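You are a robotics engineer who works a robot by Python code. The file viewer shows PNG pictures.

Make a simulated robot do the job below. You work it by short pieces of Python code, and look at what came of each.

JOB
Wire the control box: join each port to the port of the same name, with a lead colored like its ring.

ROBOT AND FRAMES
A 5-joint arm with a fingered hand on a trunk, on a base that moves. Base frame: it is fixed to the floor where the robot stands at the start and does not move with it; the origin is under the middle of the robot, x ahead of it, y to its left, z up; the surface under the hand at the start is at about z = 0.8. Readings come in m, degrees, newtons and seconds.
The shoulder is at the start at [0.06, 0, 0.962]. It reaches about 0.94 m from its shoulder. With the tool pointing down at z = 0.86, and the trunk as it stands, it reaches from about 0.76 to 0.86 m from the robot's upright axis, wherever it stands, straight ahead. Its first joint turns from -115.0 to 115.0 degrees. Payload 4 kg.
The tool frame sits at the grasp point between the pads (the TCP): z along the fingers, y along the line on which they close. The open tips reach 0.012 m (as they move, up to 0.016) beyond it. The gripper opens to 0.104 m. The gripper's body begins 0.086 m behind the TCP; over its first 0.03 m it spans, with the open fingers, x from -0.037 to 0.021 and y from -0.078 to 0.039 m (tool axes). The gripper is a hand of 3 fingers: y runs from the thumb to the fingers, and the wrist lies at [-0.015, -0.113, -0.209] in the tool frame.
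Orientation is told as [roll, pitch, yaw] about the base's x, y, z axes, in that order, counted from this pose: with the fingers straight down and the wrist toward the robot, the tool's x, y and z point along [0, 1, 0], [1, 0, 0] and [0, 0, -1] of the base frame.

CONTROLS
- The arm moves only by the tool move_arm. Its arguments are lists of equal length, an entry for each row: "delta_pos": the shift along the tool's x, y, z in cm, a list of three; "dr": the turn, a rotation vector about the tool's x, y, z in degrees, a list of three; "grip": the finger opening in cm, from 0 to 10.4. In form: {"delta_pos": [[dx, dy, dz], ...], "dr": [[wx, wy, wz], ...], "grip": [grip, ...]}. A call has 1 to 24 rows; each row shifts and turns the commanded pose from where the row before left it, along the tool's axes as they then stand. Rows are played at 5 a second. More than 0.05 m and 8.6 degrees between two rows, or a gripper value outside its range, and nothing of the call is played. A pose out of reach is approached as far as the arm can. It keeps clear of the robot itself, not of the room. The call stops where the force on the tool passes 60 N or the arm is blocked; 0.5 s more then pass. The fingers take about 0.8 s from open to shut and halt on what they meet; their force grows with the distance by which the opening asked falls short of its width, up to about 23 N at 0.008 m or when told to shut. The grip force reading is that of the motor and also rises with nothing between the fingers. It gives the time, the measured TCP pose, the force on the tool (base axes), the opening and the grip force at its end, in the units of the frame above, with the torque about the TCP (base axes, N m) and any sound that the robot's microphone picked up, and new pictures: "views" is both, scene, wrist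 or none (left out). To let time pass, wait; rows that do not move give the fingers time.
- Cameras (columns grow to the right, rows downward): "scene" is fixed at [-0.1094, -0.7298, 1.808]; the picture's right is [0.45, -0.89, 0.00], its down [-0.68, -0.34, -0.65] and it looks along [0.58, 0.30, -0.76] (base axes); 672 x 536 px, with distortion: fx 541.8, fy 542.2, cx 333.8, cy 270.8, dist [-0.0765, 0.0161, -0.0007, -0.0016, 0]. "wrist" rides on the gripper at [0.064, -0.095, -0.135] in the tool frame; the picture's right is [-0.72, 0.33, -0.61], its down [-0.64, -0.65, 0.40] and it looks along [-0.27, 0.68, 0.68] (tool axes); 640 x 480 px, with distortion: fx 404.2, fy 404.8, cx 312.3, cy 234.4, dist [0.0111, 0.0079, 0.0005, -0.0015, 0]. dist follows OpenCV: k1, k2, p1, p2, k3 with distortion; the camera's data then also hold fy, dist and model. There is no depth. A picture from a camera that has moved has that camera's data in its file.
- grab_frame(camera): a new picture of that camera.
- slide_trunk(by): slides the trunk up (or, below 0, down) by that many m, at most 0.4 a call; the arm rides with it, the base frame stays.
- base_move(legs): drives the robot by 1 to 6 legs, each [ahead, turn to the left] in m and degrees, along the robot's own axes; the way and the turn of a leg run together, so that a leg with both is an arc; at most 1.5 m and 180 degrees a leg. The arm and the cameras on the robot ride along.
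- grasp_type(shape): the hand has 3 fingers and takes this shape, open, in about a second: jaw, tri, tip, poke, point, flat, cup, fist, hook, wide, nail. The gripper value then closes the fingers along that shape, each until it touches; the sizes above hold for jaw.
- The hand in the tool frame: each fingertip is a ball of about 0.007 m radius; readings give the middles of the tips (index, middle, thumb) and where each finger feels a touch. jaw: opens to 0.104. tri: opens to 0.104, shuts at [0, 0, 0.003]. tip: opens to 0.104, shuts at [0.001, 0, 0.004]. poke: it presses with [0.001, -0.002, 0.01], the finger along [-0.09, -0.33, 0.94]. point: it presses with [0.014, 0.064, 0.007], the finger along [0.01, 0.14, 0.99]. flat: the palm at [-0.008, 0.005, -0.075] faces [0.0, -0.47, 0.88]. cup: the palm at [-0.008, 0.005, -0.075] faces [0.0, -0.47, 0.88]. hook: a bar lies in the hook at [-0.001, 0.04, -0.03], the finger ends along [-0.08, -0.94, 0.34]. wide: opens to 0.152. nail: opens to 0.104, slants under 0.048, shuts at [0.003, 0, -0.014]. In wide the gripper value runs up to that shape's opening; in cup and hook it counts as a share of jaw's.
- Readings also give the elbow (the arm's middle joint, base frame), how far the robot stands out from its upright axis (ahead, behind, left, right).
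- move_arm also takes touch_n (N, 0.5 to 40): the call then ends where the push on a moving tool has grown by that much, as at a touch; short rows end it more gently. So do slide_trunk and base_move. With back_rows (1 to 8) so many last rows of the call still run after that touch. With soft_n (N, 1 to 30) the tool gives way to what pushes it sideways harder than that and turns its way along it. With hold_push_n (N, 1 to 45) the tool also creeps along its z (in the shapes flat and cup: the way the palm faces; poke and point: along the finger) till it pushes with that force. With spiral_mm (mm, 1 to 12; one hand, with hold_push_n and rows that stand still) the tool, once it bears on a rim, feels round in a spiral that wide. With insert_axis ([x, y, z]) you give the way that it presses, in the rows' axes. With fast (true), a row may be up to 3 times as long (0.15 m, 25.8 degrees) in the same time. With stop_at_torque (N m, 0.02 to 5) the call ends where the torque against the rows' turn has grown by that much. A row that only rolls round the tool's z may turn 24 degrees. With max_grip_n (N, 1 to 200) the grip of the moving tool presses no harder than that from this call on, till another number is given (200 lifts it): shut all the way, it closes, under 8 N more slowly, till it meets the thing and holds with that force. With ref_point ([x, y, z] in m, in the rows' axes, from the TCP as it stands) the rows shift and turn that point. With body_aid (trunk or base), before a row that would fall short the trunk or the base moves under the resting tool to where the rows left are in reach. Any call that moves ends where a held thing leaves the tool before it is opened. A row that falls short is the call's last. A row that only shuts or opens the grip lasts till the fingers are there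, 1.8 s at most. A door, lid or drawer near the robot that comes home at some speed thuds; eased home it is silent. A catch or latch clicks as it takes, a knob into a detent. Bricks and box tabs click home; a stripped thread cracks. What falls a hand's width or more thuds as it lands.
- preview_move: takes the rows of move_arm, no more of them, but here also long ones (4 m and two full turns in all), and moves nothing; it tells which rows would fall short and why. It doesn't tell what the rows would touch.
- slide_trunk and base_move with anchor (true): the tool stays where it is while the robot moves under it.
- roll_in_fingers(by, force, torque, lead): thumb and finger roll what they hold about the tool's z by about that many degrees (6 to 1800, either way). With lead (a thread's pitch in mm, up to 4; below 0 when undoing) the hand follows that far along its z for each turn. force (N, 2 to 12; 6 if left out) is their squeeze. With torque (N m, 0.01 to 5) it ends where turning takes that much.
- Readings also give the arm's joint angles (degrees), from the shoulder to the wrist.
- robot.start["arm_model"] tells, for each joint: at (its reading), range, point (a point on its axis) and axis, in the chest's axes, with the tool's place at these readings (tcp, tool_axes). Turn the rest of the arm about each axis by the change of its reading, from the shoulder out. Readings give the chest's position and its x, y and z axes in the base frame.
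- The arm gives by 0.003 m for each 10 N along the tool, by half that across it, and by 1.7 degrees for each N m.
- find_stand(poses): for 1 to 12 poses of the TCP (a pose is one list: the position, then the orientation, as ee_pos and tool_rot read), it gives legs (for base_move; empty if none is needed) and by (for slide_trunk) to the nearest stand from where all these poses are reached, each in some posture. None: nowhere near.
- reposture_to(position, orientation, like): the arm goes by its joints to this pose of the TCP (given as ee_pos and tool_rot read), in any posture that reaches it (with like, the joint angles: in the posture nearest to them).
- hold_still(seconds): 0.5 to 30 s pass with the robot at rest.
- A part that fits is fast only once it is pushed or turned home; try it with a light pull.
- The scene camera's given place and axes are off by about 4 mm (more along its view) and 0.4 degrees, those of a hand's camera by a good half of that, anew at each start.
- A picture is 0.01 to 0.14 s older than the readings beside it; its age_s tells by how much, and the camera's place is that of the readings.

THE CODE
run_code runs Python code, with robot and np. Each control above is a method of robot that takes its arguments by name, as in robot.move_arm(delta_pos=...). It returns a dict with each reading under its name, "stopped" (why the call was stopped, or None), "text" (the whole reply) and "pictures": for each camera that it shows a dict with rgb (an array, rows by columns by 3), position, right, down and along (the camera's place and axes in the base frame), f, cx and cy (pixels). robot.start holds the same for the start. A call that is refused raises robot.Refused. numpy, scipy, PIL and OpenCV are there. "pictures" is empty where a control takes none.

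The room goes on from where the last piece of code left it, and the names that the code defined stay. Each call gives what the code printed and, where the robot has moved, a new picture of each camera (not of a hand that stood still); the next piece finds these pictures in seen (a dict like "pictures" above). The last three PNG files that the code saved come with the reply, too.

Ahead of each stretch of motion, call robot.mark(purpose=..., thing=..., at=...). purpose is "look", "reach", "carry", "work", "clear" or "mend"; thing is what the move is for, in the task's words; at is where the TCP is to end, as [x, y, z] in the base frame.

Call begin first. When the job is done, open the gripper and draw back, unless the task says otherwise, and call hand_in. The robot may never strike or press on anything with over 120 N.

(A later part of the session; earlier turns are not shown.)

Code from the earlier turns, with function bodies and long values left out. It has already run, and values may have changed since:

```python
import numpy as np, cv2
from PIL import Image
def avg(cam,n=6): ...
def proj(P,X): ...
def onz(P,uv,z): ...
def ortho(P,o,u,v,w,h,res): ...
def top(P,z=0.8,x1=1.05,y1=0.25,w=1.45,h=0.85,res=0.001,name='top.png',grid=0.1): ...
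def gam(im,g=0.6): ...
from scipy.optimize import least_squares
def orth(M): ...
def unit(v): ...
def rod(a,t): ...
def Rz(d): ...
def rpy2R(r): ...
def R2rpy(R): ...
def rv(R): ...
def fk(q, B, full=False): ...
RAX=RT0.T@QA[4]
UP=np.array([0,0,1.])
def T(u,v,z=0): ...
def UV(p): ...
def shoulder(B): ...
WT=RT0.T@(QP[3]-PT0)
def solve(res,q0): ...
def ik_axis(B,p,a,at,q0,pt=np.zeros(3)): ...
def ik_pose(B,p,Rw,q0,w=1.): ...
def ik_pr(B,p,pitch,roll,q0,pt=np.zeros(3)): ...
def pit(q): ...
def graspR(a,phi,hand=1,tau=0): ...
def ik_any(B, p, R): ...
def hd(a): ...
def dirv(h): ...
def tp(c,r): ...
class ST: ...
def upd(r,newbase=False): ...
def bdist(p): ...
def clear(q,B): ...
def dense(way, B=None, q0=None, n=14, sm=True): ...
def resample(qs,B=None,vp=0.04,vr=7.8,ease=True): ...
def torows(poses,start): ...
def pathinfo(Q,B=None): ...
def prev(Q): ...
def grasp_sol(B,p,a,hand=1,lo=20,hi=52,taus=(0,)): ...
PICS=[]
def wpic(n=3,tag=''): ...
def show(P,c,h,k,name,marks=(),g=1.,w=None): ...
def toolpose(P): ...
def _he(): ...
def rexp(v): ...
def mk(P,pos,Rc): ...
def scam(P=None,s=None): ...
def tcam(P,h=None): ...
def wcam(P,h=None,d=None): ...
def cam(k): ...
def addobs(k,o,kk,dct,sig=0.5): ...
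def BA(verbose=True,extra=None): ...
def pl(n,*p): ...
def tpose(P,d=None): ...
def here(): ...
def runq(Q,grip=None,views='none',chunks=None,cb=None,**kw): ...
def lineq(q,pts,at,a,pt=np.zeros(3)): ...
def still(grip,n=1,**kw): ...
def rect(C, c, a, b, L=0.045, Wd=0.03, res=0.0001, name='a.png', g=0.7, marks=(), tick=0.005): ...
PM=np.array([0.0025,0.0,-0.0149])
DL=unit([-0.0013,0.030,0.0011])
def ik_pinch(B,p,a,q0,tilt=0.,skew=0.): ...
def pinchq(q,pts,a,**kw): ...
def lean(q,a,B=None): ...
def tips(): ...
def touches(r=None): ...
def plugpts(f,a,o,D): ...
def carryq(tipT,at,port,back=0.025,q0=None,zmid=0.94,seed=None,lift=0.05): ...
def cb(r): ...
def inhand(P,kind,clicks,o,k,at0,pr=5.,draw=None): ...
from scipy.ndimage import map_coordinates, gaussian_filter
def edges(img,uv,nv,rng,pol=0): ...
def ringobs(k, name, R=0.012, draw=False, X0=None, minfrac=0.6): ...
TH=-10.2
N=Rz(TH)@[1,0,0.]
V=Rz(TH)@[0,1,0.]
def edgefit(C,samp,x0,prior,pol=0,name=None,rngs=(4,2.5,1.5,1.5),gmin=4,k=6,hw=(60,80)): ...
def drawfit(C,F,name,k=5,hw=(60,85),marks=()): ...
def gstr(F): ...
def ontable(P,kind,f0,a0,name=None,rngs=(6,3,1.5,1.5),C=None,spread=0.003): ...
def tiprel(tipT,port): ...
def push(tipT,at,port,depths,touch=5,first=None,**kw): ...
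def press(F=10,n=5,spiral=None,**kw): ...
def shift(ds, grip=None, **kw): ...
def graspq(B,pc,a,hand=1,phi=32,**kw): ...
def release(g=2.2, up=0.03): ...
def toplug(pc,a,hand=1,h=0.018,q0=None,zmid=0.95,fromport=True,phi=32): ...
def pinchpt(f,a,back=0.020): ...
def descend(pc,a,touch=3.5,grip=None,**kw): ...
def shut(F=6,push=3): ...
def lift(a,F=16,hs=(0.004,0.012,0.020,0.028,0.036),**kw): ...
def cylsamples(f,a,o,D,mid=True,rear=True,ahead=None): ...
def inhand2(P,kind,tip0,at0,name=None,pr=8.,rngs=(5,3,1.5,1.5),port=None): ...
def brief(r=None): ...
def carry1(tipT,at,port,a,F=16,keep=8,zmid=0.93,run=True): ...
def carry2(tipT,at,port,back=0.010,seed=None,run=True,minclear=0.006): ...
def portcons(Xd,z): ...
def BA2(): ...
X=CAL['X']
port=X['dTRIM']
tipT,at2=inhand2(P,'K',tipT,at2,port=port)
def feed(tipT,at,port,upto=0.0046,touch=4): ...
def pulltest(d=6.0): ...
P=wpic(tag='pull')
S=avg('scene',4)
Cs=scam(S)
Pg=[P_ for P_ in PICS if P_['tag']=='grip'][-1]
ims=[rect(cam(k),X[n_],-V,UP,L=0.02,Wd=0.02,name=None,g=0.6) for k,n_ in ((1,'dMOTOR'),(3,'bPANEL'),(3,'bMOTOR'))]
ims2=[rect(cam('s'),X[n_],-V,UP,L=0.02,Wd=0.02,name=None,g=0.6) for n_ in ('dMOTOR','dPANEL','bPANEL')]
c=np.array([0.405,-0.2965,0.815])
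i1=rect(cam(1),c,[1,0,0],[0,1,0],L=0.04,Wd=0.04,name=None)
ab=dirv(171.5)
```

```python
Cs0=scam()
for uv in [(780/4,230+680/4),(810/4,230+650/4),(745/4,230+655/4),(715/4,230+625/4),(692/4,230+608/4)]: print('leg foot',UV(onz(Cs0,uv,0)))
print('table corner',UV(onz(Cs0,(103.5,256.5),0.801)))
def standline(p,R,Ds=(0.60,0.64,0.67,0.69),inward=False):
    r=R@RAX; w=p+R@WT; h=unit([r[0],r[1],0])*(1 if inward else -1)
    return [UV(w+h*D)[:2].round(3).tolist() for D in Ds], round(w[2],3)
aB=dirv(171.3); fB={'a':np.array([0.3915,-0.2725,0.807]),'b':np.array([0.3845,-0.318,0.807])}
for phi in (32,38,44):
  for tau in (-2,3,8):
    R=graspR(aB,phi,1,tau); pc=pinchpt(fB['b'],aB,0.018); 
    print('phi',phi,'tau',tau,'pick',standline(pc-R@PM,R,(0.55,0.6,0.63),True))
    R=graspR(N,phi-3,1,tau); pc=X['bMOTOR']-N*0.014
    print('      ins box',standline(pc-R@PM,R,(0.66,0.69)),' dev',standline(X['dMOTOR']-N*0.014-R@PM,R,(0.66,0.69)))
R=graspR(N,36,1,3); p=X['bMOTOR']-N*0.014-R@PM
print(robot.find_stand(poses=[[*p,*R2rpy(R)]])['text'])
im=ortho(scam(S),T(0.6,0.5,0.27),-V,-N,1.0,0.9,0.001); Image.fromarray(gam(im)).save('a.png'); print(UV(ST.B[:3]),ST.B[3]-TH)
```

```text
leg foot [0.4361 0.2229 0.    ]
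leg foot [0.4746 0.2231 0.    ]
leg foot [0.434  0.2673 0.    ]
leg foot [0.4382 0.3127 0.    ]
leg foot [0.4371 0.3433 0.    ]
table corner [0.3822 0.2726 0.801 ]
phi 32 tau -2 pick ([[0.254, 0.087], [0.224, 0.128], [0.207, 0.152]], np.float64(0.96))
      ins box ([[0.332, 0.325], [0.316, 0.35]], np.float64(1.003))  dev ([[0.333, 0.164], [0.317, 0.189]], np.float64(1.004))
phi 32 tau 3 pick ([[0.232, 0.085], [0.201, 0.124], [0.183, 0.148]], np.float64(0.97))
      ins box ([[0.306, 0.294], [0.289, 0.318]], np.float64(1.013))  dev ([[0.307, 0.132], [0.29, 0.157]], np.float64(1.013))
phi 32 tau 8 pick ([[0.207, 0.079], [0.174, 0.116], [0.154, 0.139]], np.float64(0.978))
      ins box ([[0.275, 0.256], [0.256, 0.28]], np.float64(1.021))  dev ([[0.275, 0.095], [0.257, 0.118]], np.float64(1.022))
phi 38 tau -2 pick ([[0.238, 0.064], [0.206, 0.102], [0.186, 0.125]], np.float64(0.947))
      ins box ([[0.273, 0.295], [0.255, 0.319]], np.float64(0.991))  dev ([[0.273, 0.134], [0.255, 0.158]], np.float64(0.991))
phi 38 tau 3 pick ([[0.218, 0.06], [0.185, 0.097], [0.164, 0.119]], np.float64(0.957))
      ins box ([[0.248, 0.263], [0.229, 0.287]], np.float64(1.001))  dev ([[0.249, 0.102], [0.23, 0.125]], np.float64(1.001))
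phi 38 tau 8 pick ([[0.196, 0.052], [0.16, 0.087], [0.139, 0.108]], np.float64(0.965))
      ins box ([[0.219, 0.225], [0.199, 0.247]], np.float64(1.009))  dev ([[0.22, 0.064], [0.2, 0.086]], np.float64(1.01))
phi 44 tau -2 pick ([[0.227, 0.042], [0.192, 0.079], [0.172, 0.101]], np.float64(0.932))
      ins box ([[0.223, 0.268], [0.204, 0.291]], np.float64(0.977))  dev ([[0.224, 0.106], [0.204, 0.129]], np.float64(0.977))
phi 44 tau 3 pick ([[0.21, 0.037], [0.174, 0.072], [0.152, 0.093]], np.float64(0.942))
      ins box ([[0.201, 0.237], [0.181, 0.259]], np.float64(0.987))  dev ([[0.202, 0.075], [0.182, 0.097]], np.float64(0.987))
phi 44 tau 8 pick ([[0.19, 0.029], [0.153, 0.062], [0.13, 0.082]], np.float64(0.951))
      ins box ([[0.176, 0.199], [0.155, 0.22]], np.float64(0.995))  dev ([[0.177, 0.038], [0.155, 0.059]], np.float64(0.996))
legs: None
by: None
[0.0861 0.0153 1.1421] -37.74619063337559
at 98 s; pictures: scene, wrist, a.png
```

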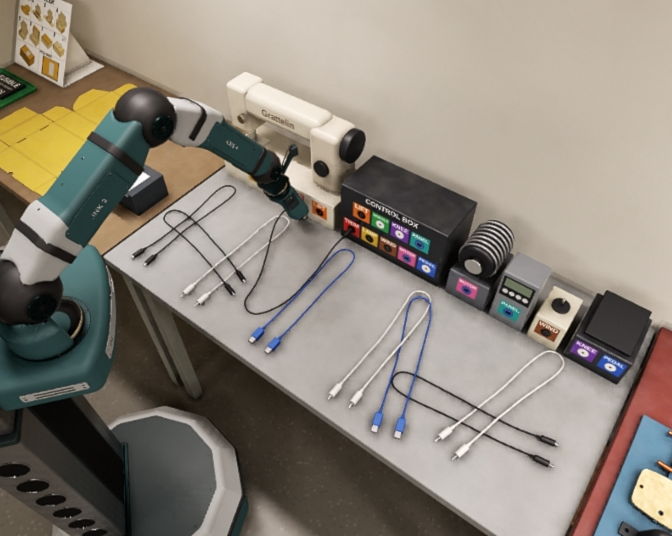

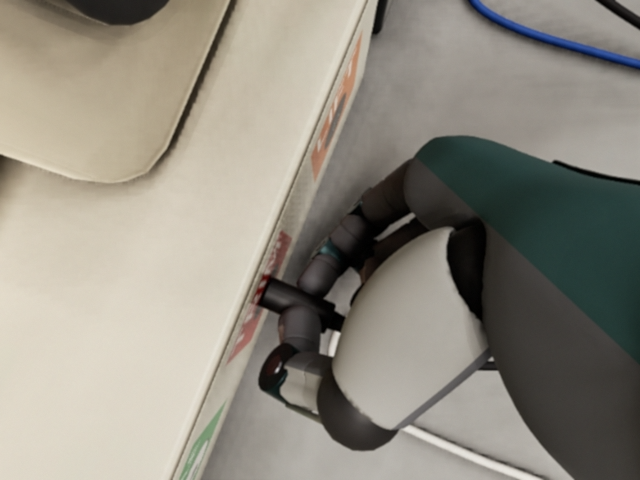

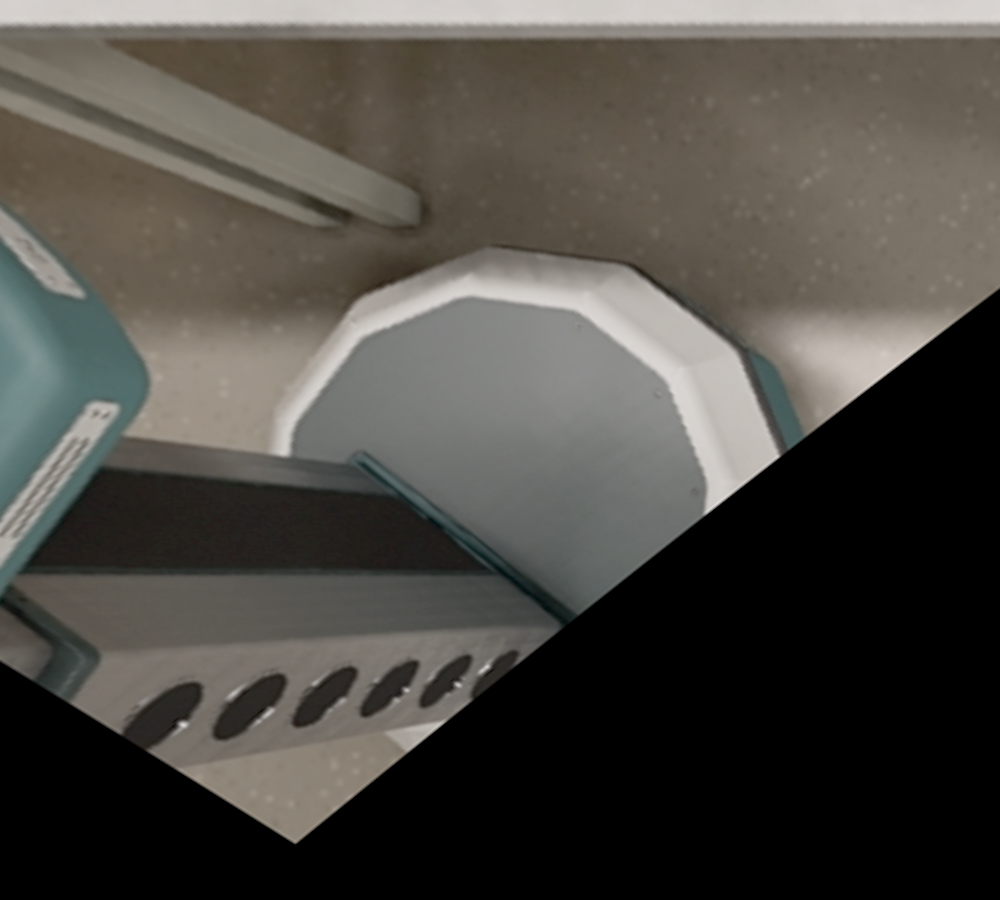

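```python
lib=r'''
SH={'nail':(np.array([0.0025,0.0,-0.0149]),unit([-0.0013,0.030,0.0011])),'tip':(np.array([0.0004,-0.0008,0.0033]),unit([0.0004,0.030,0.0008]))}
def useshape(n):
    global PM,DL
    PM,DL=SH[n]
LEGS=[(0.435,0.475,0.223,0.267),(0.436,0.475,0.31,0.35),(0.435,0.475,-0.915,-0.865),(0.435,0.475,-1.0,-0.95)]
def baseclear(u,v,h):
    c,s_=np.cos(np.radians(h)),np.sin(np.radians(h)); best=9
    for L in LEGS:
        pts=np.array([(L[0],y) for y in np.linspace(L[2],L[3],4)]+[(L[1],L[2]),(L[1],L[3])])-[u,v]
        x=pts@[c,s_]; y=pts@[-s_,c]
        d=np.minimum(np.hypot(x,y)-0.288,np.hypot(np.maximum(abs(x)-0.10,0),np.maximum(abs(y)-0.326,0)))
        best=min(best,d.min())
    col=max(u+c*x-s_*y for x in (-0.27,-0.08) for y in (-0.16,0.16))
    return min(best,0.382-col)
def Bof(u,v,h,z=None): return np.r_[T(u,v)[:2],ST.B[2] if z is None else z,h+TH]
def planbase(su,sv,hand=None,dirs=(),margin=0.012,hs=None,verbose=True):
    u0,v0,_=UV(ST.B[:3]); h0=ST.B[3]-TH; out=[]
    wrap=lambda x:(x+180)%360-180
    for h in (np.arange(-130,131,2.) if hs is None else hs):
        u,v=su-0.06*np.cos(np.radians(h)),sv-0.06*np.sin(np.radians(h))
        if baseclear(u,v,h)<margin or any(abs(h-d)>106 for d in dirs): continue
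        D=np.hypot(u-u0,v-v0); g=np.degrees(np.arctan2(v-v0,u-u0)); opts=[]
        for sg in (1,-1):
            m=wrap(g if sg>0 else g+180); t1=wrap(m-h0); t2=wrap(h-m)
            opts.append([[0,t1],[sg*D,0],[0,t2]])
            k=lambda t: 1/np.sinc(t/360.)
            opts.append([[0,t1-t2],[sg*D*k(2*t2),2*t2]]); opts.append([[sg*D*k(2*t1),2*t1],[0,t2-t1]])
        for legs in opts:
            if max(abs(l[1]) for l in legs)>175: continue
            legs=[l for l in legs if abs(l[0])>0.002 or abs(l[1])>1.5]
            x,y,hh=u0,v0,h0; cl=9; ok=True
            for d,t in legs:
                for i in range(10):
                    x+=d/10*np.cos(np.radians(hh+t/20)); y+=d/10*np.sin(np.radians(hh+t/20)); hh+=t/10; cl=min(cl,baseclear(x,y,hh))
                    if hand is not None:
                        sx,sy=x+0.06*np.cos(np.radians(hh)),y+0.06*np.sin(np.radians(hh)); hu=UV(hand)
                        if abs(wrap(hh-np.degrees(np.arctan2(hu[1]-sy,hu[0]-sx))))>104 or not 0.25<np.hypot(hu[1]-sy,hu[0]-sx)<0.67: ok=False
            if ok and cl>=min(margin,baseclear(u0,v0,h0)-0.001): out.append((sum(abs(l[1])+abs(l[0])*200+15 for l in legs),h,round(cl,3),np.round(legs,3).tolist(),(round(u,3),round(v,3))))
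    out.sort(key=lambda o:o[0])
    if verbose:
        for o in out[:2]: print('  base',o)
    return out
def plugR(a): a=unit(a); return np.c_[a,np.cross(UP,a),UP]
def ik_usb(B,p,tipT,Rp,q0,w=(1.3,0.8,1.6),bias=(0,0,0)):
    # Rp: plug axes in the tool; errors are roll, pitch, yaw in the port frame (deg)
    def err(q):
        P,R=fk(q,B); return P+R@tipT-p, rv(plugR(N).T@R@Rp)-bias
    q,_=solve(lambda q:np.r_[err(q)[0]*1e4,err(q)[1]*w],q0); e=err(q)
    return q,np.linalg.norm(e[0])*1000,e[1]
'''
open('lib16.py','w').write(lib); exec(lib)
useshape('tip')
for su,sv in [(0.165,0.07),(0.165,0.09),(0.165,0.11),(0.18,0.07),(0.18,0.09),(0.18,0.11)]:
  for key in 'ab':
    B=Bof(su-0.06,sv,0); pc=pinchpt(fB[key],aB,0.018); q,e=graspq(B,pc,aB,1,45); P_,R_=fk(q,B); ph=lean(q,aB,B)
    out=[]
    for dl in (0,-4):
        Rp=rod([0,1,0],np.radians(-dl))@R_.T@plugR(aB); tipT_=PM+Rp[:,0]*0.030
        qi,ep,eo=ik_usb(B,X['dMOTOR']+N*0.018,tipT_,Rp,[45,90,30,5,50]); out.append((qi.round().tolist(),round(ep,1),eo.round(1).tolist()))
    print(su,sv,key,'lean %.1f e %.1f'%(ph,e),q.round(),out)
```

```text
0.165 0.07 a lean 65.9 e 4.2 [  37.   89.   46.  115. -104.] [([46.0, 84.0, 46.0, -18.0, 70.0], np.float64(0.0), [-1.8, 5.7, -4.9]), ([46.0, 84.0, 45.0, -13.0, 68.0], np.float64(0.0), [-1.7, 5.2, -3.9])]
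0.165 0.07 b lean 56.8 e 0.4 [  42.   90.   39.  115. -112.] [([46.0, 84.0, 44.0, -11.0, 66.0], np.float64(0.0), [-0.7, 1.9, -1.4]), ([46.0, 84.0, 42.0, -7.0, 65.0], np.float64(0.0), [-0.3, 0.8, -0.5])]
0.165 0.09 a lean 62.1 e 2.1 [  39.   89.   43.  115. -107.] [([47.0, 88.0, 37.0, -10.0, 68.0], np.float64(0.0), [-1.6, 4.9, -3.7]), ([47.0, 88.0, 35.0, -5.0, 66.0], np.float64(0.0), [-1.3, 4.0, -2.7])]
0.165 0.09 b lean 52.1 e 0.0 [  44.   89.   38.  114. -115.] [([47.0, 89.0, 31.0, -0.0, 63.0], np.float64(0.0), [-0.4, 1.1, -0.7]), ([47.0, 90.0, 27.0, 5.0, 62.0], np.float64(0.0), [0.1, -0.3, 0.2])]
0.165 0.11 a lean 58.1 e 0.5 [  42.   90.   41.  115. -110.] [([48.0, 99.0, 12.0, 5.0, 65.0], np.float64(0.0), [-1.3, 3.9, -2.8]), ([48.0, 100.0, 12.0, 4.0, 65.0], np.float64(0.0), [-2.2, -0.5, -2.6])]
0.165 0.11 b lean 47.8 e 0.0 [  46.   89.   35.  114. -119.] [([48.0, 101.0, 12.0, 1.0, 65.0], np.float64(0.2), [-3.5, -8.5, -2.3]), ([48.0, 101.0, 12.0, -1.0, 67.0], np.float64(0.8), [-3.6, -14.4, -2.9])]
0.18 0.07 a lean 67.9 e 1.2 [  39.   89.   48.  115. -103.] [([46.0, 83.0, 52.0, -24.0, 72.0], np.float64(0.0), [-1.5, 5.0, -4.8]), ([46.0, 82.0, 51.0, -20.0, 69.0], np.float64(0.0), [-1.5, 4.6, -3.8])]
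0.18 0.07 b lean 53.5 e 0.0 [  43.   84.   50.  108. -114.] [([47.0, 81.0, 48.0, -11.0, 64.0], np.float64(0.0), [-0.5, 1.4, -0.9]), ([47.0, 81.0, 47.0, -7.0, 63.0], np.float64(0.0), [-0.0, 0.0, -0.0])]
0.18 0.09 a lean 61.6 e 0.0 [  41.   87.   49.  112. -108.] [([47.0, 85.0, 44.0, -14.0, 68.0], np.float64(0.0), [-1.4, 4.4, -3.3]), ([47.0, 84.0, 42.0, -10.0, 65.0], np.float64(0.0), [-1.1, 3.5, -2.4])]
0.18 0.09 b lean 48.8 e 0.0 [  45.   83.   49.  107. -118.] [([47.0, 85.0, 37.0, -1.0, 61.0], np.float64(0.0), [-0.2, 0.5, -0.3]), ([47.0, 86.0, 34.0, 4.0, 60.0], np.float64(0.0), [0.4, -1.1, 0.6])]
0.18 0.11 a lean 54.9 e 0.0 [  43.   84.   51.  108. -113.] [([48.0, 90.0, 29.0, -0.0, 63.0], np.float64(0.0), [-1.1, 3.5, -2.2]), ([48.0, 91.0, 25.0, 5.0, 61.0], np.float64(0.0), [-0.7, 2.1, -1.2])]
0.18 0.11 b lean 44.9 e 0.0 [  47.   83.   46.  106. -122.] [([48.0, 97.0, 12.0, 14.0, 59.0], np.float64(0.0), [-0.3, -1.1, -0.0]), ([48.0, 97.0, 12.0, 13.0, 59.0], np.float64(0.0), [-1.0, -5.3, 0.2])]
at 98 s; pictures: none, as the robot has not moved
```

```python
def park(pe,roll,g=2.0,thing=''):
    Qr=release(); q=Qr[-1]; p=fk(q,ST.B)[0]; sg=np.sign(roll-q[4])
    Q=np.r_[Qr,resample(dense([(p-N*0.06+UP*0.05,pit(q)+4,q[4]+10*sg),(pe,180,roll)],q0=q))]; pathinfo(Q[4:])
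    robot.mark(purpose="clear",thing=thing,at=pe.tolist())
    r=runq(Q,grip=[g]*len(Q)); brief(); return wpic(tag='park')
pe=T(0.57,-0.19,0.95)
out=planbase(0.18,0.09,hand=pe,dirs=(-48,-44))
P=park(pe,20,thing="black lead's plug in the sewing machine's TRIM port")
```

```text
base (np.float64(118.75503927688304), np.float64(38.0), np.float64(0.059), [[0.0, 76.751], [0.06, 0.0]], (np.float64(0.133), np.float64(0.053)))
  base (np.float64(119.76282331246493), np.float64(40.0), np.float64(0.058), [[0.0, 71.759], [0.06, 5.987]], (np.float64(0.134), np.float64(0.051)))
rows 11 min clear 0.053 part 6 row 0 qmin [-35.  33.  95.  17.  20.] qmax [-13.  48. 104.  46. 104.]
t 101.9 uvz [ 0.5694 -0.1897  0.9501] F(uvz) [-0.6  0.1 -0.1] w 0.0204 ff 0.0 q [-13.3  32.8 101.5  46.   20.2] stop: None
at 102 s; pictures: scene, wrist
```

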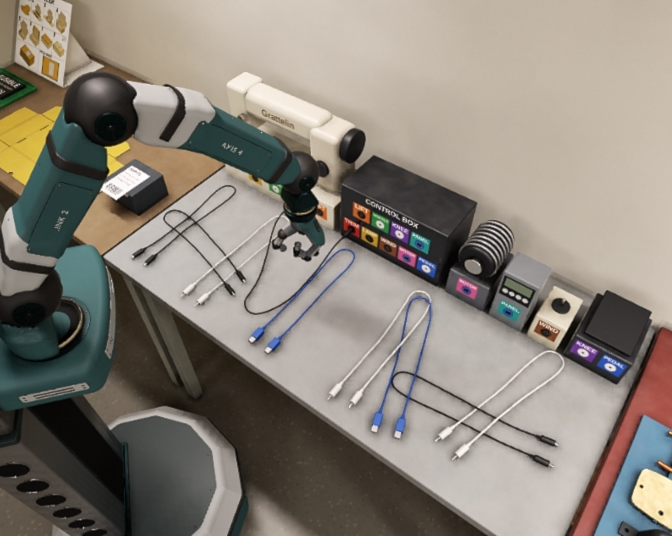

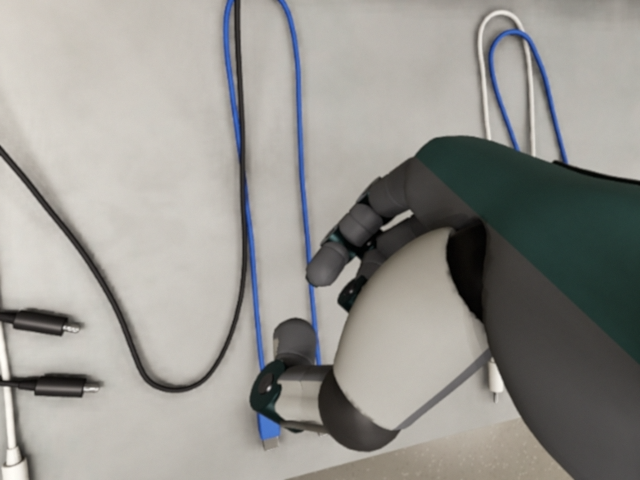

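```python
def drive(legs,anchor=True):
    r=upd(robot.base_move(legs=legs,anchor=anchor),True); brief(); print('centre',UV(ST.B[:3]).round(3),'hd %.1f'%(ST.B[3]-TH),'shoulder',UV(shoulder(ST.B)).round(3)); return r
pc=pinchpt(fB['b'],aB,0.018)
robot.mark(purpose="reach",thing="blue lead for MOTOR, first plug",at=pc.tolist())
r=drive([[0,76.5],[0.059,0]])
r=upd(robot.grasp_type(shape='tip')); ST.grip=10.4
Q=toplug(pc,aB,fromport=False,zmid=0.93,h=0.022,phi=48); pathinfo(Q)
```

```text
t 114.2 uvz [ 0.571  -0.1893  0.95  ] F(uvz) [-0.6 -0.1 -0.1] w 0.0204 ff 0.1 q [74.8 34.8 98.1 47.2  6.5] stop: None
centre [0.134 0.051 1.143] hd 36.9 shoulder [0.182 0.087 1.143]
grasp [  82.   83.   50.  106. -118.] err 0.0 lean 48.9 clear (np.float64(0.019870310619600557), 6)
rows 19 min clear 0.042 part 6 row 18 qmin [  75.   36.   53.   50. -118.] qmax [ 82.  79.  96. 106.   2.]
at 115 s; pictures: scene, wrist
```

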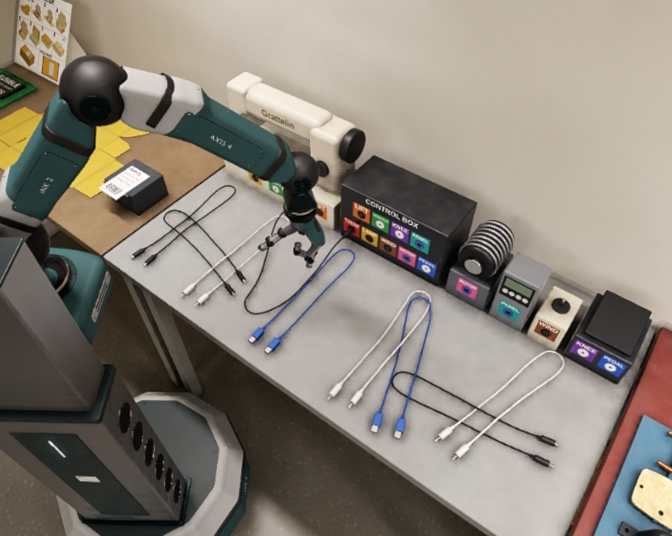

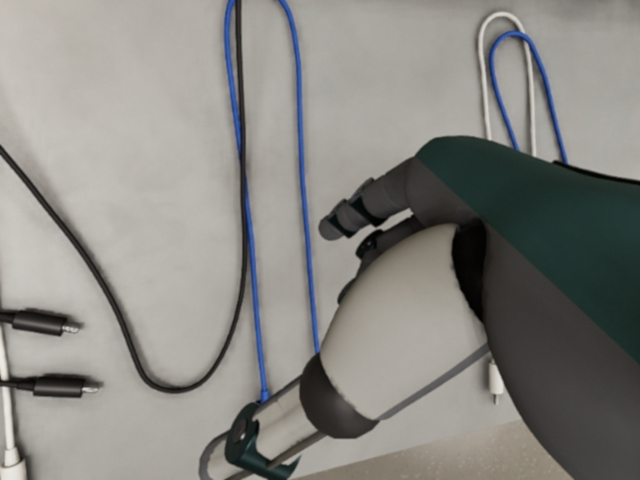

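```python
r=runq(Q,grip=2.9); brief(); P=wpic(tag='pregraspB'); print(r['fingertips'],tips())
show(P,(290,300),75,6,'a.png',w=100,g=0.8);
```

```text
t 119.8 uvz [ 0.4525 -0.2425  0.8327] F(uvz) [0.7 0.2 0. ] w 0.0268 ff 0.0 q [  82.3   78.7   54.4  105.8 -117.9] stop: None
[[0.0003, 0.021, 0.0048], [-0.0085, -0.004, -0.0466], [0.0007, -0.0224, 0.0031]] [[ 0.4022 -0.2978  0.8307]
 [ 0.4415 -0.3308  0.8574]
 [ 0.3953 -0.3407  0.8316]]
a.png origin 190 225 k 6
at 120 s; pictures: scene, wrist, a.png
```

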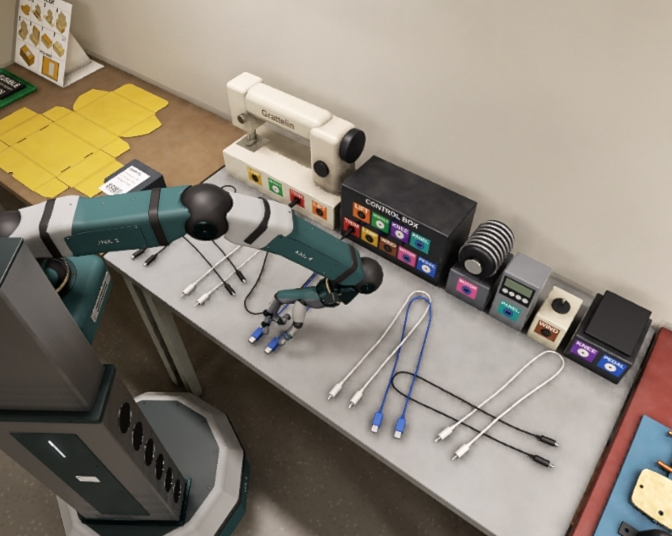

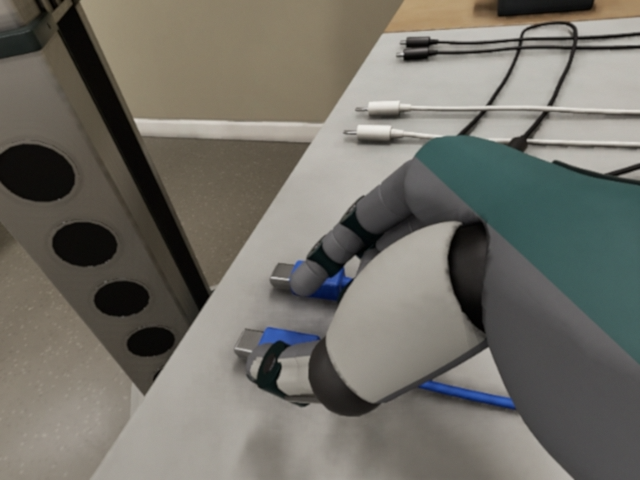

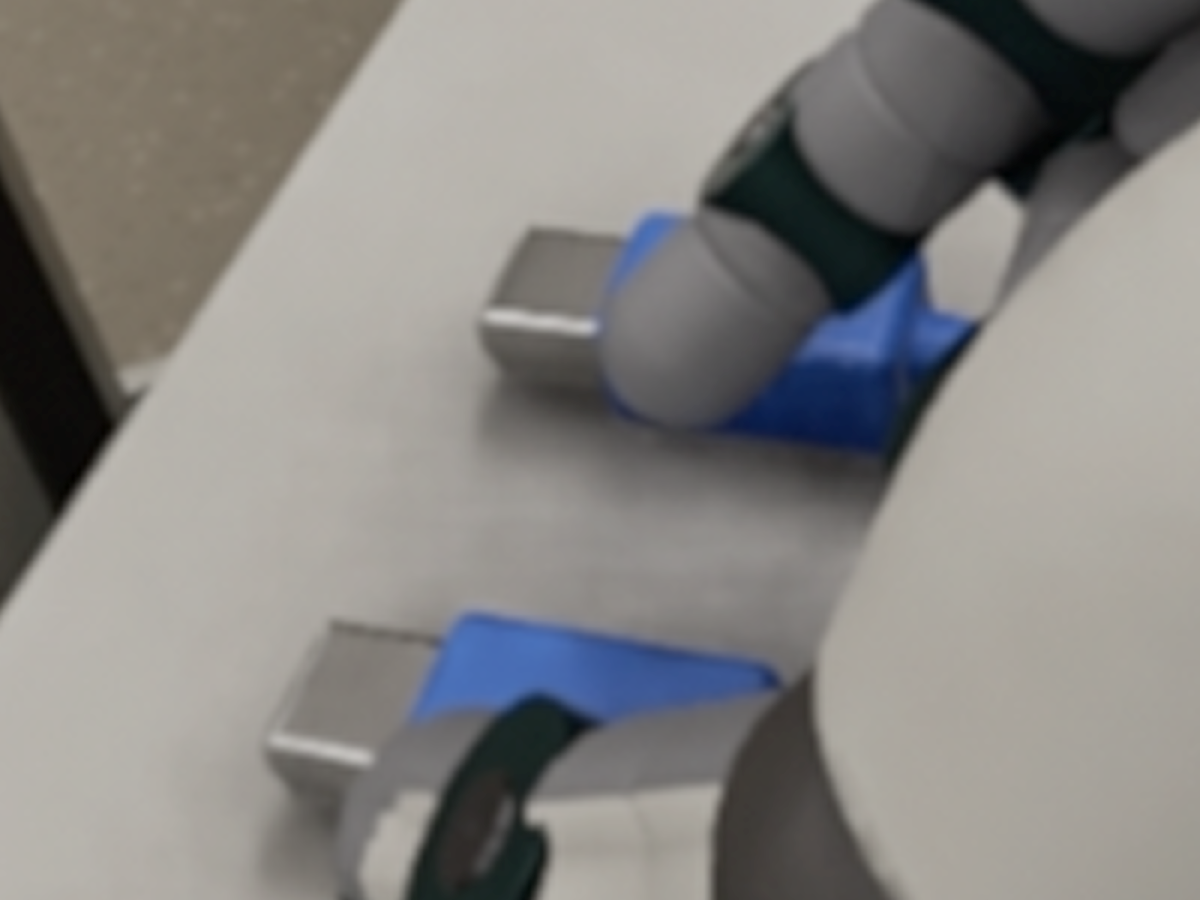

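```python
lib=r'''
BD=dict(L=0.028,W=0.016,H=0.012,rho=0.0012,Ls=0.012,Ws=0.012,Hs=0.008)
def boxsil(c,R,half,rho,o,step=0.0014,skip=None):
    P=[];Nn=[];tag=[]; h=np.array(half)-rho; ol=R.T@(o-c)
    for ax in range(3):
        i,j=[k for k in range(3) if k!=ax]
        for si in (1,-1):
            for sj in (1,-1):
                if (si*ol[i]>h[i])==(sj*ol[j]>h[j]): continue
                n=max(3,int(2*half[ax]/step)-1)
                for t in np.linspace(-1,1,n)*(h[ax]-0.0005):
                    p=np.zeros(3); p[ax]=t; p[i]=si*h[i]; p[j]=sj*h[j]; e=np.eye(3)[ax]; m=unit(np.cross(e,ol-p)); m*=np.sign(m[i]*si+m[j]*sj)
                    P.append(c+R@(p+m*rho)); Nn.append(R@m); tag.append(0 if ax==0 else (1 if p[0]>0 else 2))
    return np.array(P),np.array(Nn),np.array(tag)
def blueimg(C):
    I=C['rgb'].astype(float); b=np.clip((I[...,2]-(I[...,0]+I[...,1])/2),-5,None); b=np.minimum(b,70)
    return I,b
def usbsil(f,R,o,D=None):
    D=D or BD; return boxsil(f-R[:,0]*D['L']/2,R,(D['L']/2,D['W']/2,D['H']/2),D['rho'],o)
def usbwire(f,R,D=None):
    D=D or BD; E=[]
    for x0,x1,w,h in ((-D['L'],0,D['W']/2,D['H']/2),(0,D['Ls'],D['Ws']/2,D['Hs']/2)):
        for x in (x0,x1):
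            for sy in (1,-1):
                for sz in (1,-1): E.append(f+R@[x,sy*w,sz*h])
    return np.array(E)
def usbedges(C,P,Nn,rng):
    I,b=blueimg(C); uv=proj(C,P); nv=proj(C,P+Nn*1e-4)-uv; nv/=np.linalg.norm(nv,axis=1)[:,None]
    off,g=edges(gaussian_filter(I,(.5,.5,0))*np.array([1,1,0]),uv,nv,rng); E=uv+nv*off[:,None]
    bi=map_coordinates(b,(E-nv*2.2)[:,::-1].T,order=1); bo=map_coordinates(b,(E+nv*2.8)[:,::-1].T,order=1)
    return E,nv,np.clip((g-3)/10,0,1)*(bi>18)*(bo<0.45*bi)
def drawusb(C,f,R,name,k=6,hw=(55,85),E=None,w=None,D=None,marks=()):
    c=proj(C,f-R[:,0]*0.006)[0]; im=show(C,c,hw[0],k,None,w=hw[1],g=.75,marks=marks); o=np.array([int(round(c[0]-hw[1])),int(round(c[1]-hw[0]))])
    px=lambda u:tuple(np.round((u-o)*k+(k-1)/2).astype(int).tolist())
    for u in proj(C,usbsil(f,R,C['position'],D)[0]): cv2.circle(im,px(u),1,(255,0,0),-1)
    if E is not None:
        for u,ww in zip(E,w):
            if ww>.3: cv2.circle(im,px(u),1,(0,255,0),-1)
    W_=proj(C,usbwire(f,R,D))[8:]
    for u in W_[4:]: cv2.drawMarker(im,px(u),(255,255,0),cv2.MARKER_CROSS,7,1)
    for u in W_[:4]: cv2.drawMarker(im,px(u),(0,255,255),cv2.MARKER_CROSS,5,1)
    if name: Image.fromarray(im).save(name); print(name,'origin',o,'k',k)
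    return im
'''
open('lib17.py','w').write(lib); exec(lib)
Pk=[P_ for P_ in PICS if P_['tag']=='park'][-1]
views=[wcam(PICS[1]),wcam(Pg),wcam(P)]
x=np.array([0,0,0,0,0,0,28,16,12,0,0,0,0,0,0.])
def getm(x,i):
    D=dict(BD,L=x[6]/1e3,W=x[7]/1e3,H=x[8]/1e3); f=np.r_[fB['ab'[i]][:2]+x[3*i:3*i+2]/1e3,0.8005+D['H']/2]; return f,plugR(dirv(171.3+x[3*i+2])),D
def vc(x,j): return dict(views[j],position=views[j]['position']+(np.r_[x[9+2*j:11+2*j],0]/1e3))
for rng in (6,4,2.5,1.5,1.5):
    obs=[]
    for j in range(3):
        for i in range(2):
            f,R,D=getm(x,i); P_,N_,_=usbsil(f,R,views[j]['position'],D); obs.append((j,i,D,len(P_))+usbedges(vc(x,j),P_,N_,rng))
    def res(x):
        out=[x[9:]/0.7]
        for j,i,D0,n,E,nv,w in obs:
            f,R,D=getm(x,i); P0=usbsil(*getm(x0,i)[:2],views[j]['position'],D0)[0]; f0,R0_,_=getm(x0,i)
            loc=(P0-f0)@R0_*np.array([D['L']/D0['L'],D['W']/D0['W'],D['H']/D0['H']])
            out.append(((proj(vc(x,j),f+loc@R.T)-E)*nv).sum(1)*w/0.3)
        return np.concatenate(out)
    x0=x.copy(); x=least_squares(res,x,loss='cauchy',f_scale=2 if rng<2 else 5).x; print(x.round(2))
ims=[]
for j,i,D0,n,E,nv,w in obs:
    if j>0: ims.append(drawusb(vc(x,j),*getm(x,i)[:2],None,k=6,hw=(35,55),E=E,w=w,D=getm(x,i)[2]))
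Image.fromarray(np.vstack([np.hstack(ims[:2]),np.hstack(ims[2:])])).save('a.png')
```

```text
[-0.85 -0.08 -1.48 -0.74 -0.16 -0.5  27.06 14.95 13.75  0.04 -1.22 -0.36  0.46  0.32  0.65]
[-0.93  0.03 -0.7  -0.82 -0.05 -0.19 27.07 15.07 13.52  0.03 -1.12 -0.36  0.29  0.33  0.76]
[-0.94 -0.08 -0.58 -0.8  -0.09 -0.13 27.19 15.02 13.6  -0.02 -1.2  -0.36  0.35  0.37  0.76]
[-0.91 -0.4  -0.38 -0.77 -0.3  -0.03 27.12 14.84 13.72 -0.03 -1.52 -0.31  0.22  0.34  0.55]
[-0.91 -0.41 -0.35 -0.78 -0.31  0.   27.11 14.83 13.72 -0.02 -1.53 -0.3   0.22  0.33  0.56]
at 120 s; pictures: a.png
```

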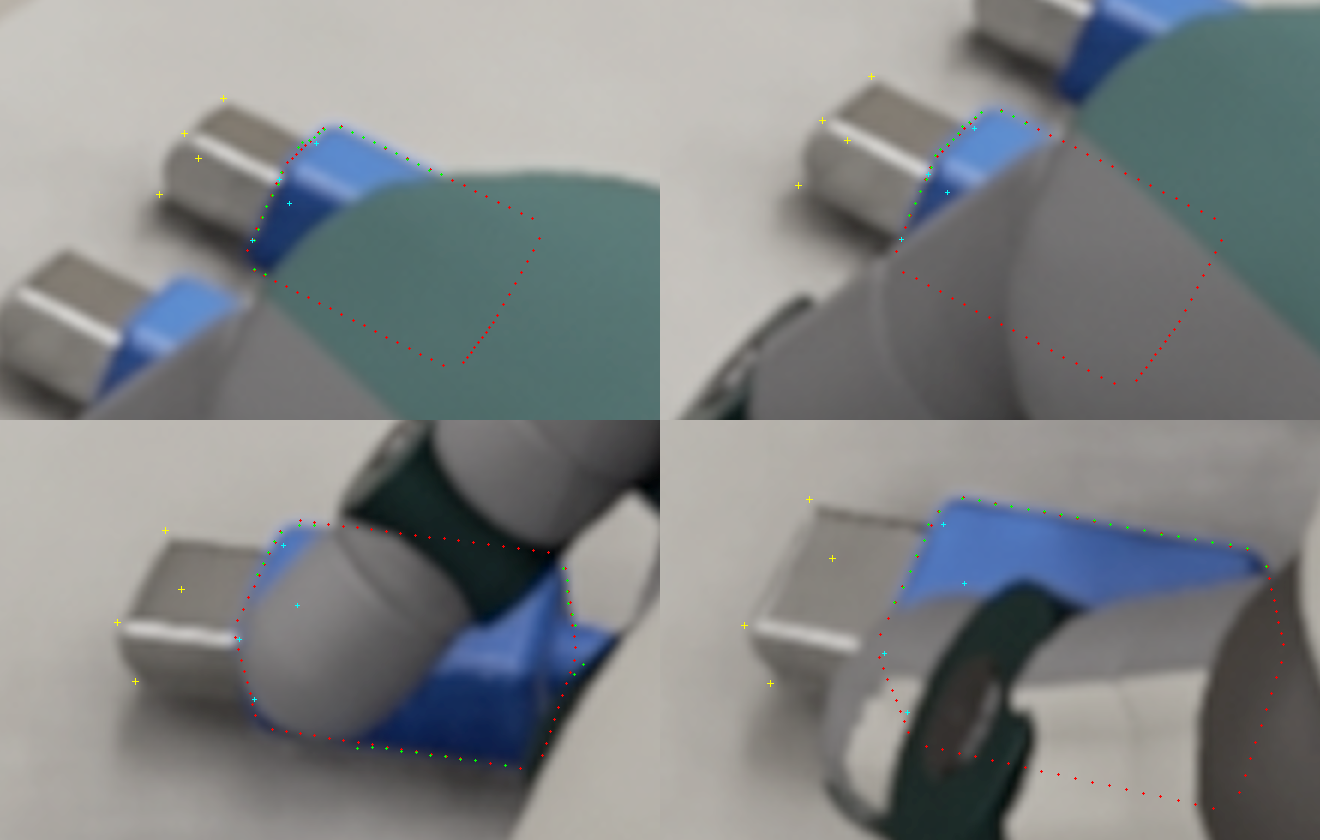

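```python
BD.update(L=0.0275,W=0.0152,H=0.0128,Ls=0.0115,Ws=0.012,Hs=0.008)
fBb=np.array([0.3840,-0.3178,0.8005+0.0064]); pc=pinchpt(fBb,aB,0.019)
h=descend(pc,aB)
P=wpic(tag='touchB'); drawusb(wcam(P),fBb,plugR(aB),'b.png')
if h<0.0015:
    shut(); P=wpic(tag='gripB'); drawusb(wcam(P),fBb,plugR(aB),'a.png'); print(ST.r['fingertips'])
```

```text
t 122.5 uvz [ 0.458  -0.2448  0.8105] F(uvz) [-0.2  0.3  1.9] w 0.0297 ff 0.1 q [  82.1   82.7   49.6  106.1 -117.7] stop: stopped in row 10: the force on the tool changed by as much as was asked
   | touch: [[-0.0047, 0.022, 0.011], -, [-0.0046, -0.0237, 0.0111]]
tips-pc mm [[4.6, 20.0, -1.1], [-1.2, -22.3, -0.2]] lean 48.9
b.png origin [173 256] k 6
t 123.4 uvz [ 0.4581 -0.2447  0.8108] F(uvz) [1.3 0.6 2.9] w 0.0101 ff 2.7 q [  82.1   82.7   49.6  106.1 -117.7] stop: None
   | meanF(uvz) [0.1 0.  2. ]
   | touch: [[-0.0025, 0.0092, 0.008], -, [-0.0017, -0.0146, 0.0067]]
[[0.4058, -0.3102, 0.8073], [0.4024, -0.3382, 0.8088]]
a.png origin [173 256] k 6
[[-0.0002, 0.0113, 0.0052], [-0.0085, -0.004, -0.0466], [-0.0001, -0.0169, 0.0029]]
at 123 s; pictures: scene, wrist, b.png, a.png
```

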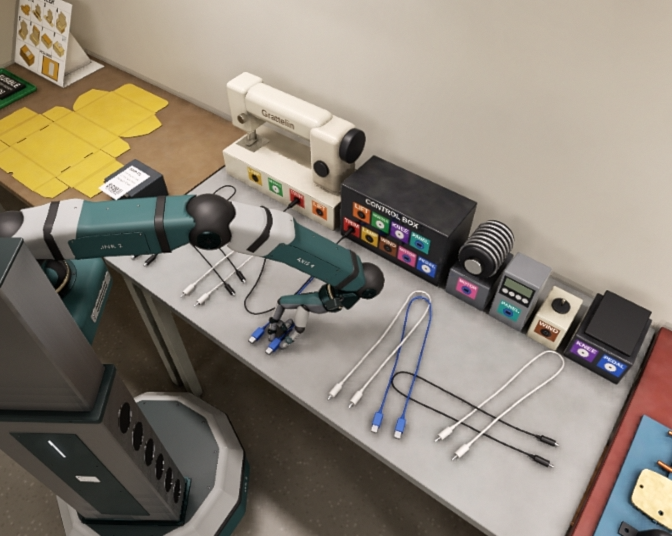

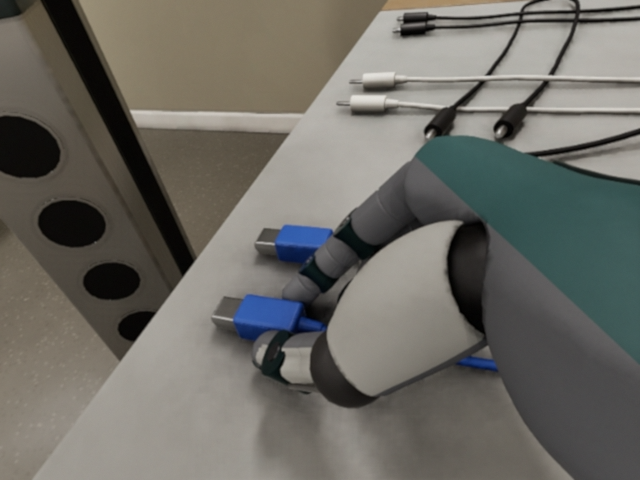

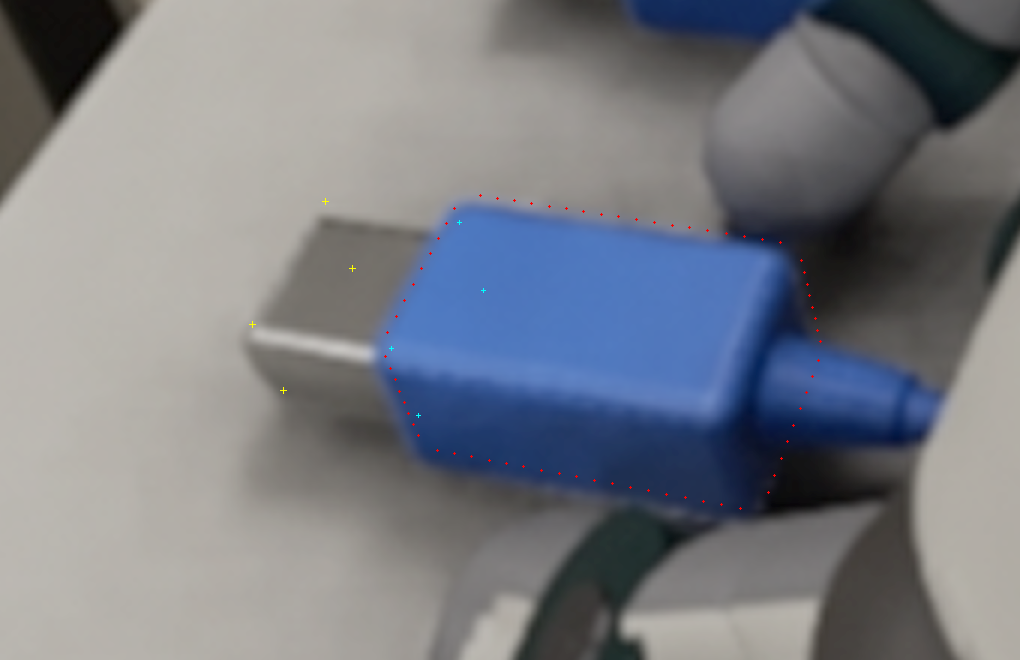

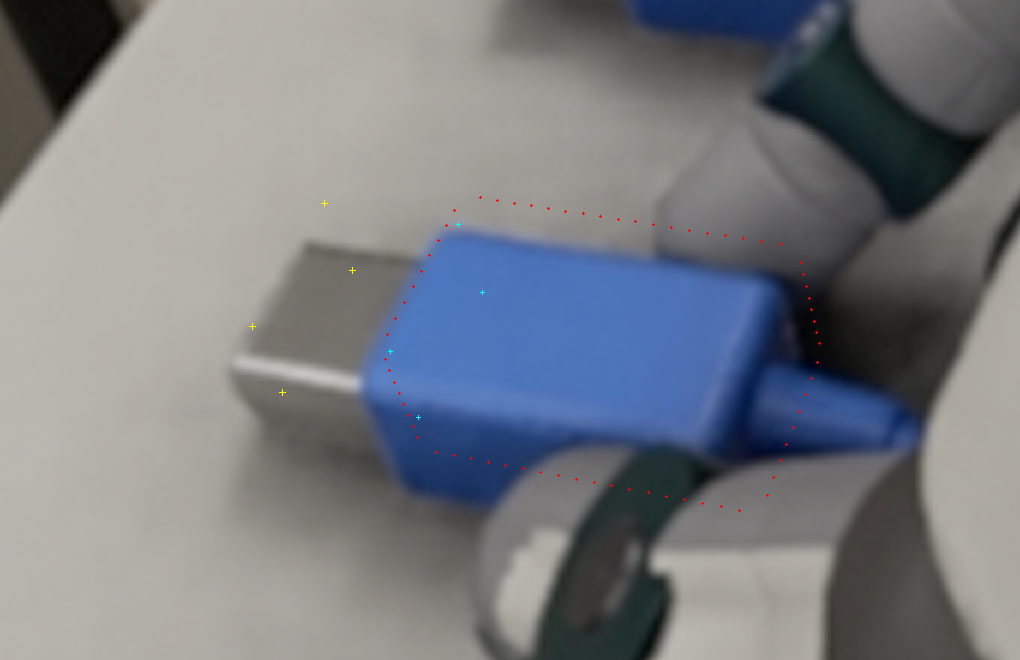

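```python
lib=r'''
def usbfit(C,f0,R0_,prior,rngs=(6,3.5,2,1.5),freeD=False,D=None):
    D=dict(D or BD); x=np.zeros(7)
    def get(x): return f0+x[:3]/1e3, R0_@rexp(x[3:6])
    for rng in rngs:
        f,R=get(x); P_,N_,tag=usbsil(f,R,C['position'],D); loc=(P_-f)@R; E,nv,w=usbedges(C,P_,N_,rng)
        def res(x):
            f,R=get(x); e=(((proj(C,f+loc@R.T)-E)*nv).sum(1)+x[6])*w/0.25; s_=1.5 if rng<=2 else 5
            return np.r_[np.sign(e)*s_*np.sqrt(np.log1p((e/s_)**2)),prior(f,R,x),x[6]/0.3]
        r=least_squares(res,x,max_nfev=30); x=r.x
    f,R=get(x); e=((proj(C,f+loc@R.T)-E)*nv).sum(1)+x[6]; good=(w>.3)&(abs(e)<.6)
    sd=np.sqrt(np.diag(np.linalg.pinv(r.jac.T@r.jac)))
    return dict(f=f,R=R,x=x,sd=sd,E=E,w=w*good,good=good,tag=tag,score=np.sum(w*np.exp(-.5*(e/.3)**2)))
def usbtable(C,f0,a0,name=None,rngs=(6,3.5,2,1.5)):
    f0=np.r_[f0[:2],0.8005+BD['H']/2]
    F=usbfit(C,f0,plugR(a0),lambda f,R,x:np.r_[x[2]/.3,x[3]/.3,x[4]/.7,x[:2]/10,x[5]/15],rngs)
    a=F['R'][:,0].copy(); a[2]=0; print('usbtable front',F['f'],'moved',F['x'][:2].round(1),'hd %.1f'%hd(a),gstr(F),'score %.1f'%F['score'])
    if name: drawusb(C,F['f'],F['R'],name,E=F['E'],w=F['w'])
    return F['f'],unit(a)
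def usbhand(P,f0,R0_,name=None,pr=(4,8,4),port=None,ref=None):
    C=tcam(P); ft=np.array(P['r']['fingertips']); mid=(ft[0]+ft[2])/2
    def prior(f,R,x):
        l=R.T@(mid-f); return np.r_[l[1]/0.0005,(l[2]-0.0015)/0.002,x[3:6]/pr]
    F=usbfit(C,f0,R0_,prior); f,R=F['f'],F['R']; l=R.T@(mid-f)*1000; a=R[:,0]
    print('usbhand lean %.1f skew %.1f'%(np.degrees(np.arctan2(a[2],abs(a[0]))),np.degrees(np.arcsin(a[1]))),'turned(r,p,y)',rv((R0_ if ref is None else ref).T@R).round(1),'sd',F['sd'][:6].round(1),'pinch at',l.round(1),gstr(F),'score %.1f'%F['score'])
    ST.score=F['score']; mk_=[]
    if port is not None:
        p,Rt=tpose(P); print('   tip-port',(UV(p+Rt@(f+a*BD['Ls'])-port)*1000).round(1),'rot err (roll,pitch,yaw)',rv(plugR(N).T@Rt@R).round(1)); mk_=proj(wcam(P),[port+V*sy*.0062+UP*sz*.0042 for sy in (1,-1) for sz in (1,-1)])
    if name: drawusb(C,f,R,name,E=F['E'],w=F['w'],marks=mk_,hw=(55,95))
    return f,R
'''
open('lib18.py','w').write(lib); exec(lib)
Pt=[P_ for P_ in PICS if P_['tag']=='touchB'][-1]
fBb,aB=usbtable(wcam(Pt),fBb,aB,name='b.png')
f2,a2=usbtable(wcam(P),fBb+[0,-0.003,0],aB)
p,R=tpose(P); fT,RT=R.T@(f2-p),R.T@plugR(a2); RT0_=RT.copy()
usbhand(P,fT,RT)
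robot.mark(purpose="carry",thing="blue lead's first plug to the motor's MOTOR port",at=(X['dMOTOR']-N*0.04).tolist())
p,R=here(); pm=p+R@PM; at_=R.T@aB
Ql=lineq(ST.q,[pm+UP*h for h in (0,0,0.003,0.009,0.017,0.025)],at_,aB,PM)
r=runq(Ql,max_grip_n=14); brief(); print(r['fingertips'])
P=wpic(tag='liftB'); fT,RT=usbhand(P,fT,RT,name='a.png')
```

```text
usbtable front [ 0.3838 -0.3187  0.8069] moved [-0.2 -0.9] hd 171.5 ['27/36', '4/17', '0/17'] score 23.0
b.png origin [172 257] k 6
usbtable front [ 0.3835 -0.3211  0.8069] moved [-0.3  0.5] hd 171.4 ['15/36', '6/17', '1/17'] score 14.7
usbhand lean 51.1 skew -1.6 turned(r,p,y) [-0.   2.2 -0.1] sd [0.3 0.5 0.8 1.3 1.2 0.9] pinch at [-20.3   0.2   0.3] ['15/36', '8/17', '1/17'] score 15.7
t 125.1 uvz [ 0.4582 -0.2445  0.8351] F(uvz) [-0.7 -1.7  0. ] w 0.0121 ff 6.5 q [  82.1   79.    52.9  106.8 -117.8] stop: None
   | touch: [[0.0013, 0.005, 0.0039], -, [0.0008, -0.0113, 0.0033]]
[[0.0009, 0.0094, 0.0041], [-0.0097, -0.0028, -0.0579], [-0.0001, -0.0169, 0.0029]]
usbhand lean 54.6 skew 1.7 turned(r,p,y) [ 1.9  5.6 -3.5] sd [0.3 0.4 0.6 1.1 1.  0.7] pinch at [-21.2   0.4   1.2] ['14/36', '11/17', '5/17'] score 21.8
a.png origin [159 263] k 6
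at 125 s; pictures: scene, wrist, b.png, a.png
```

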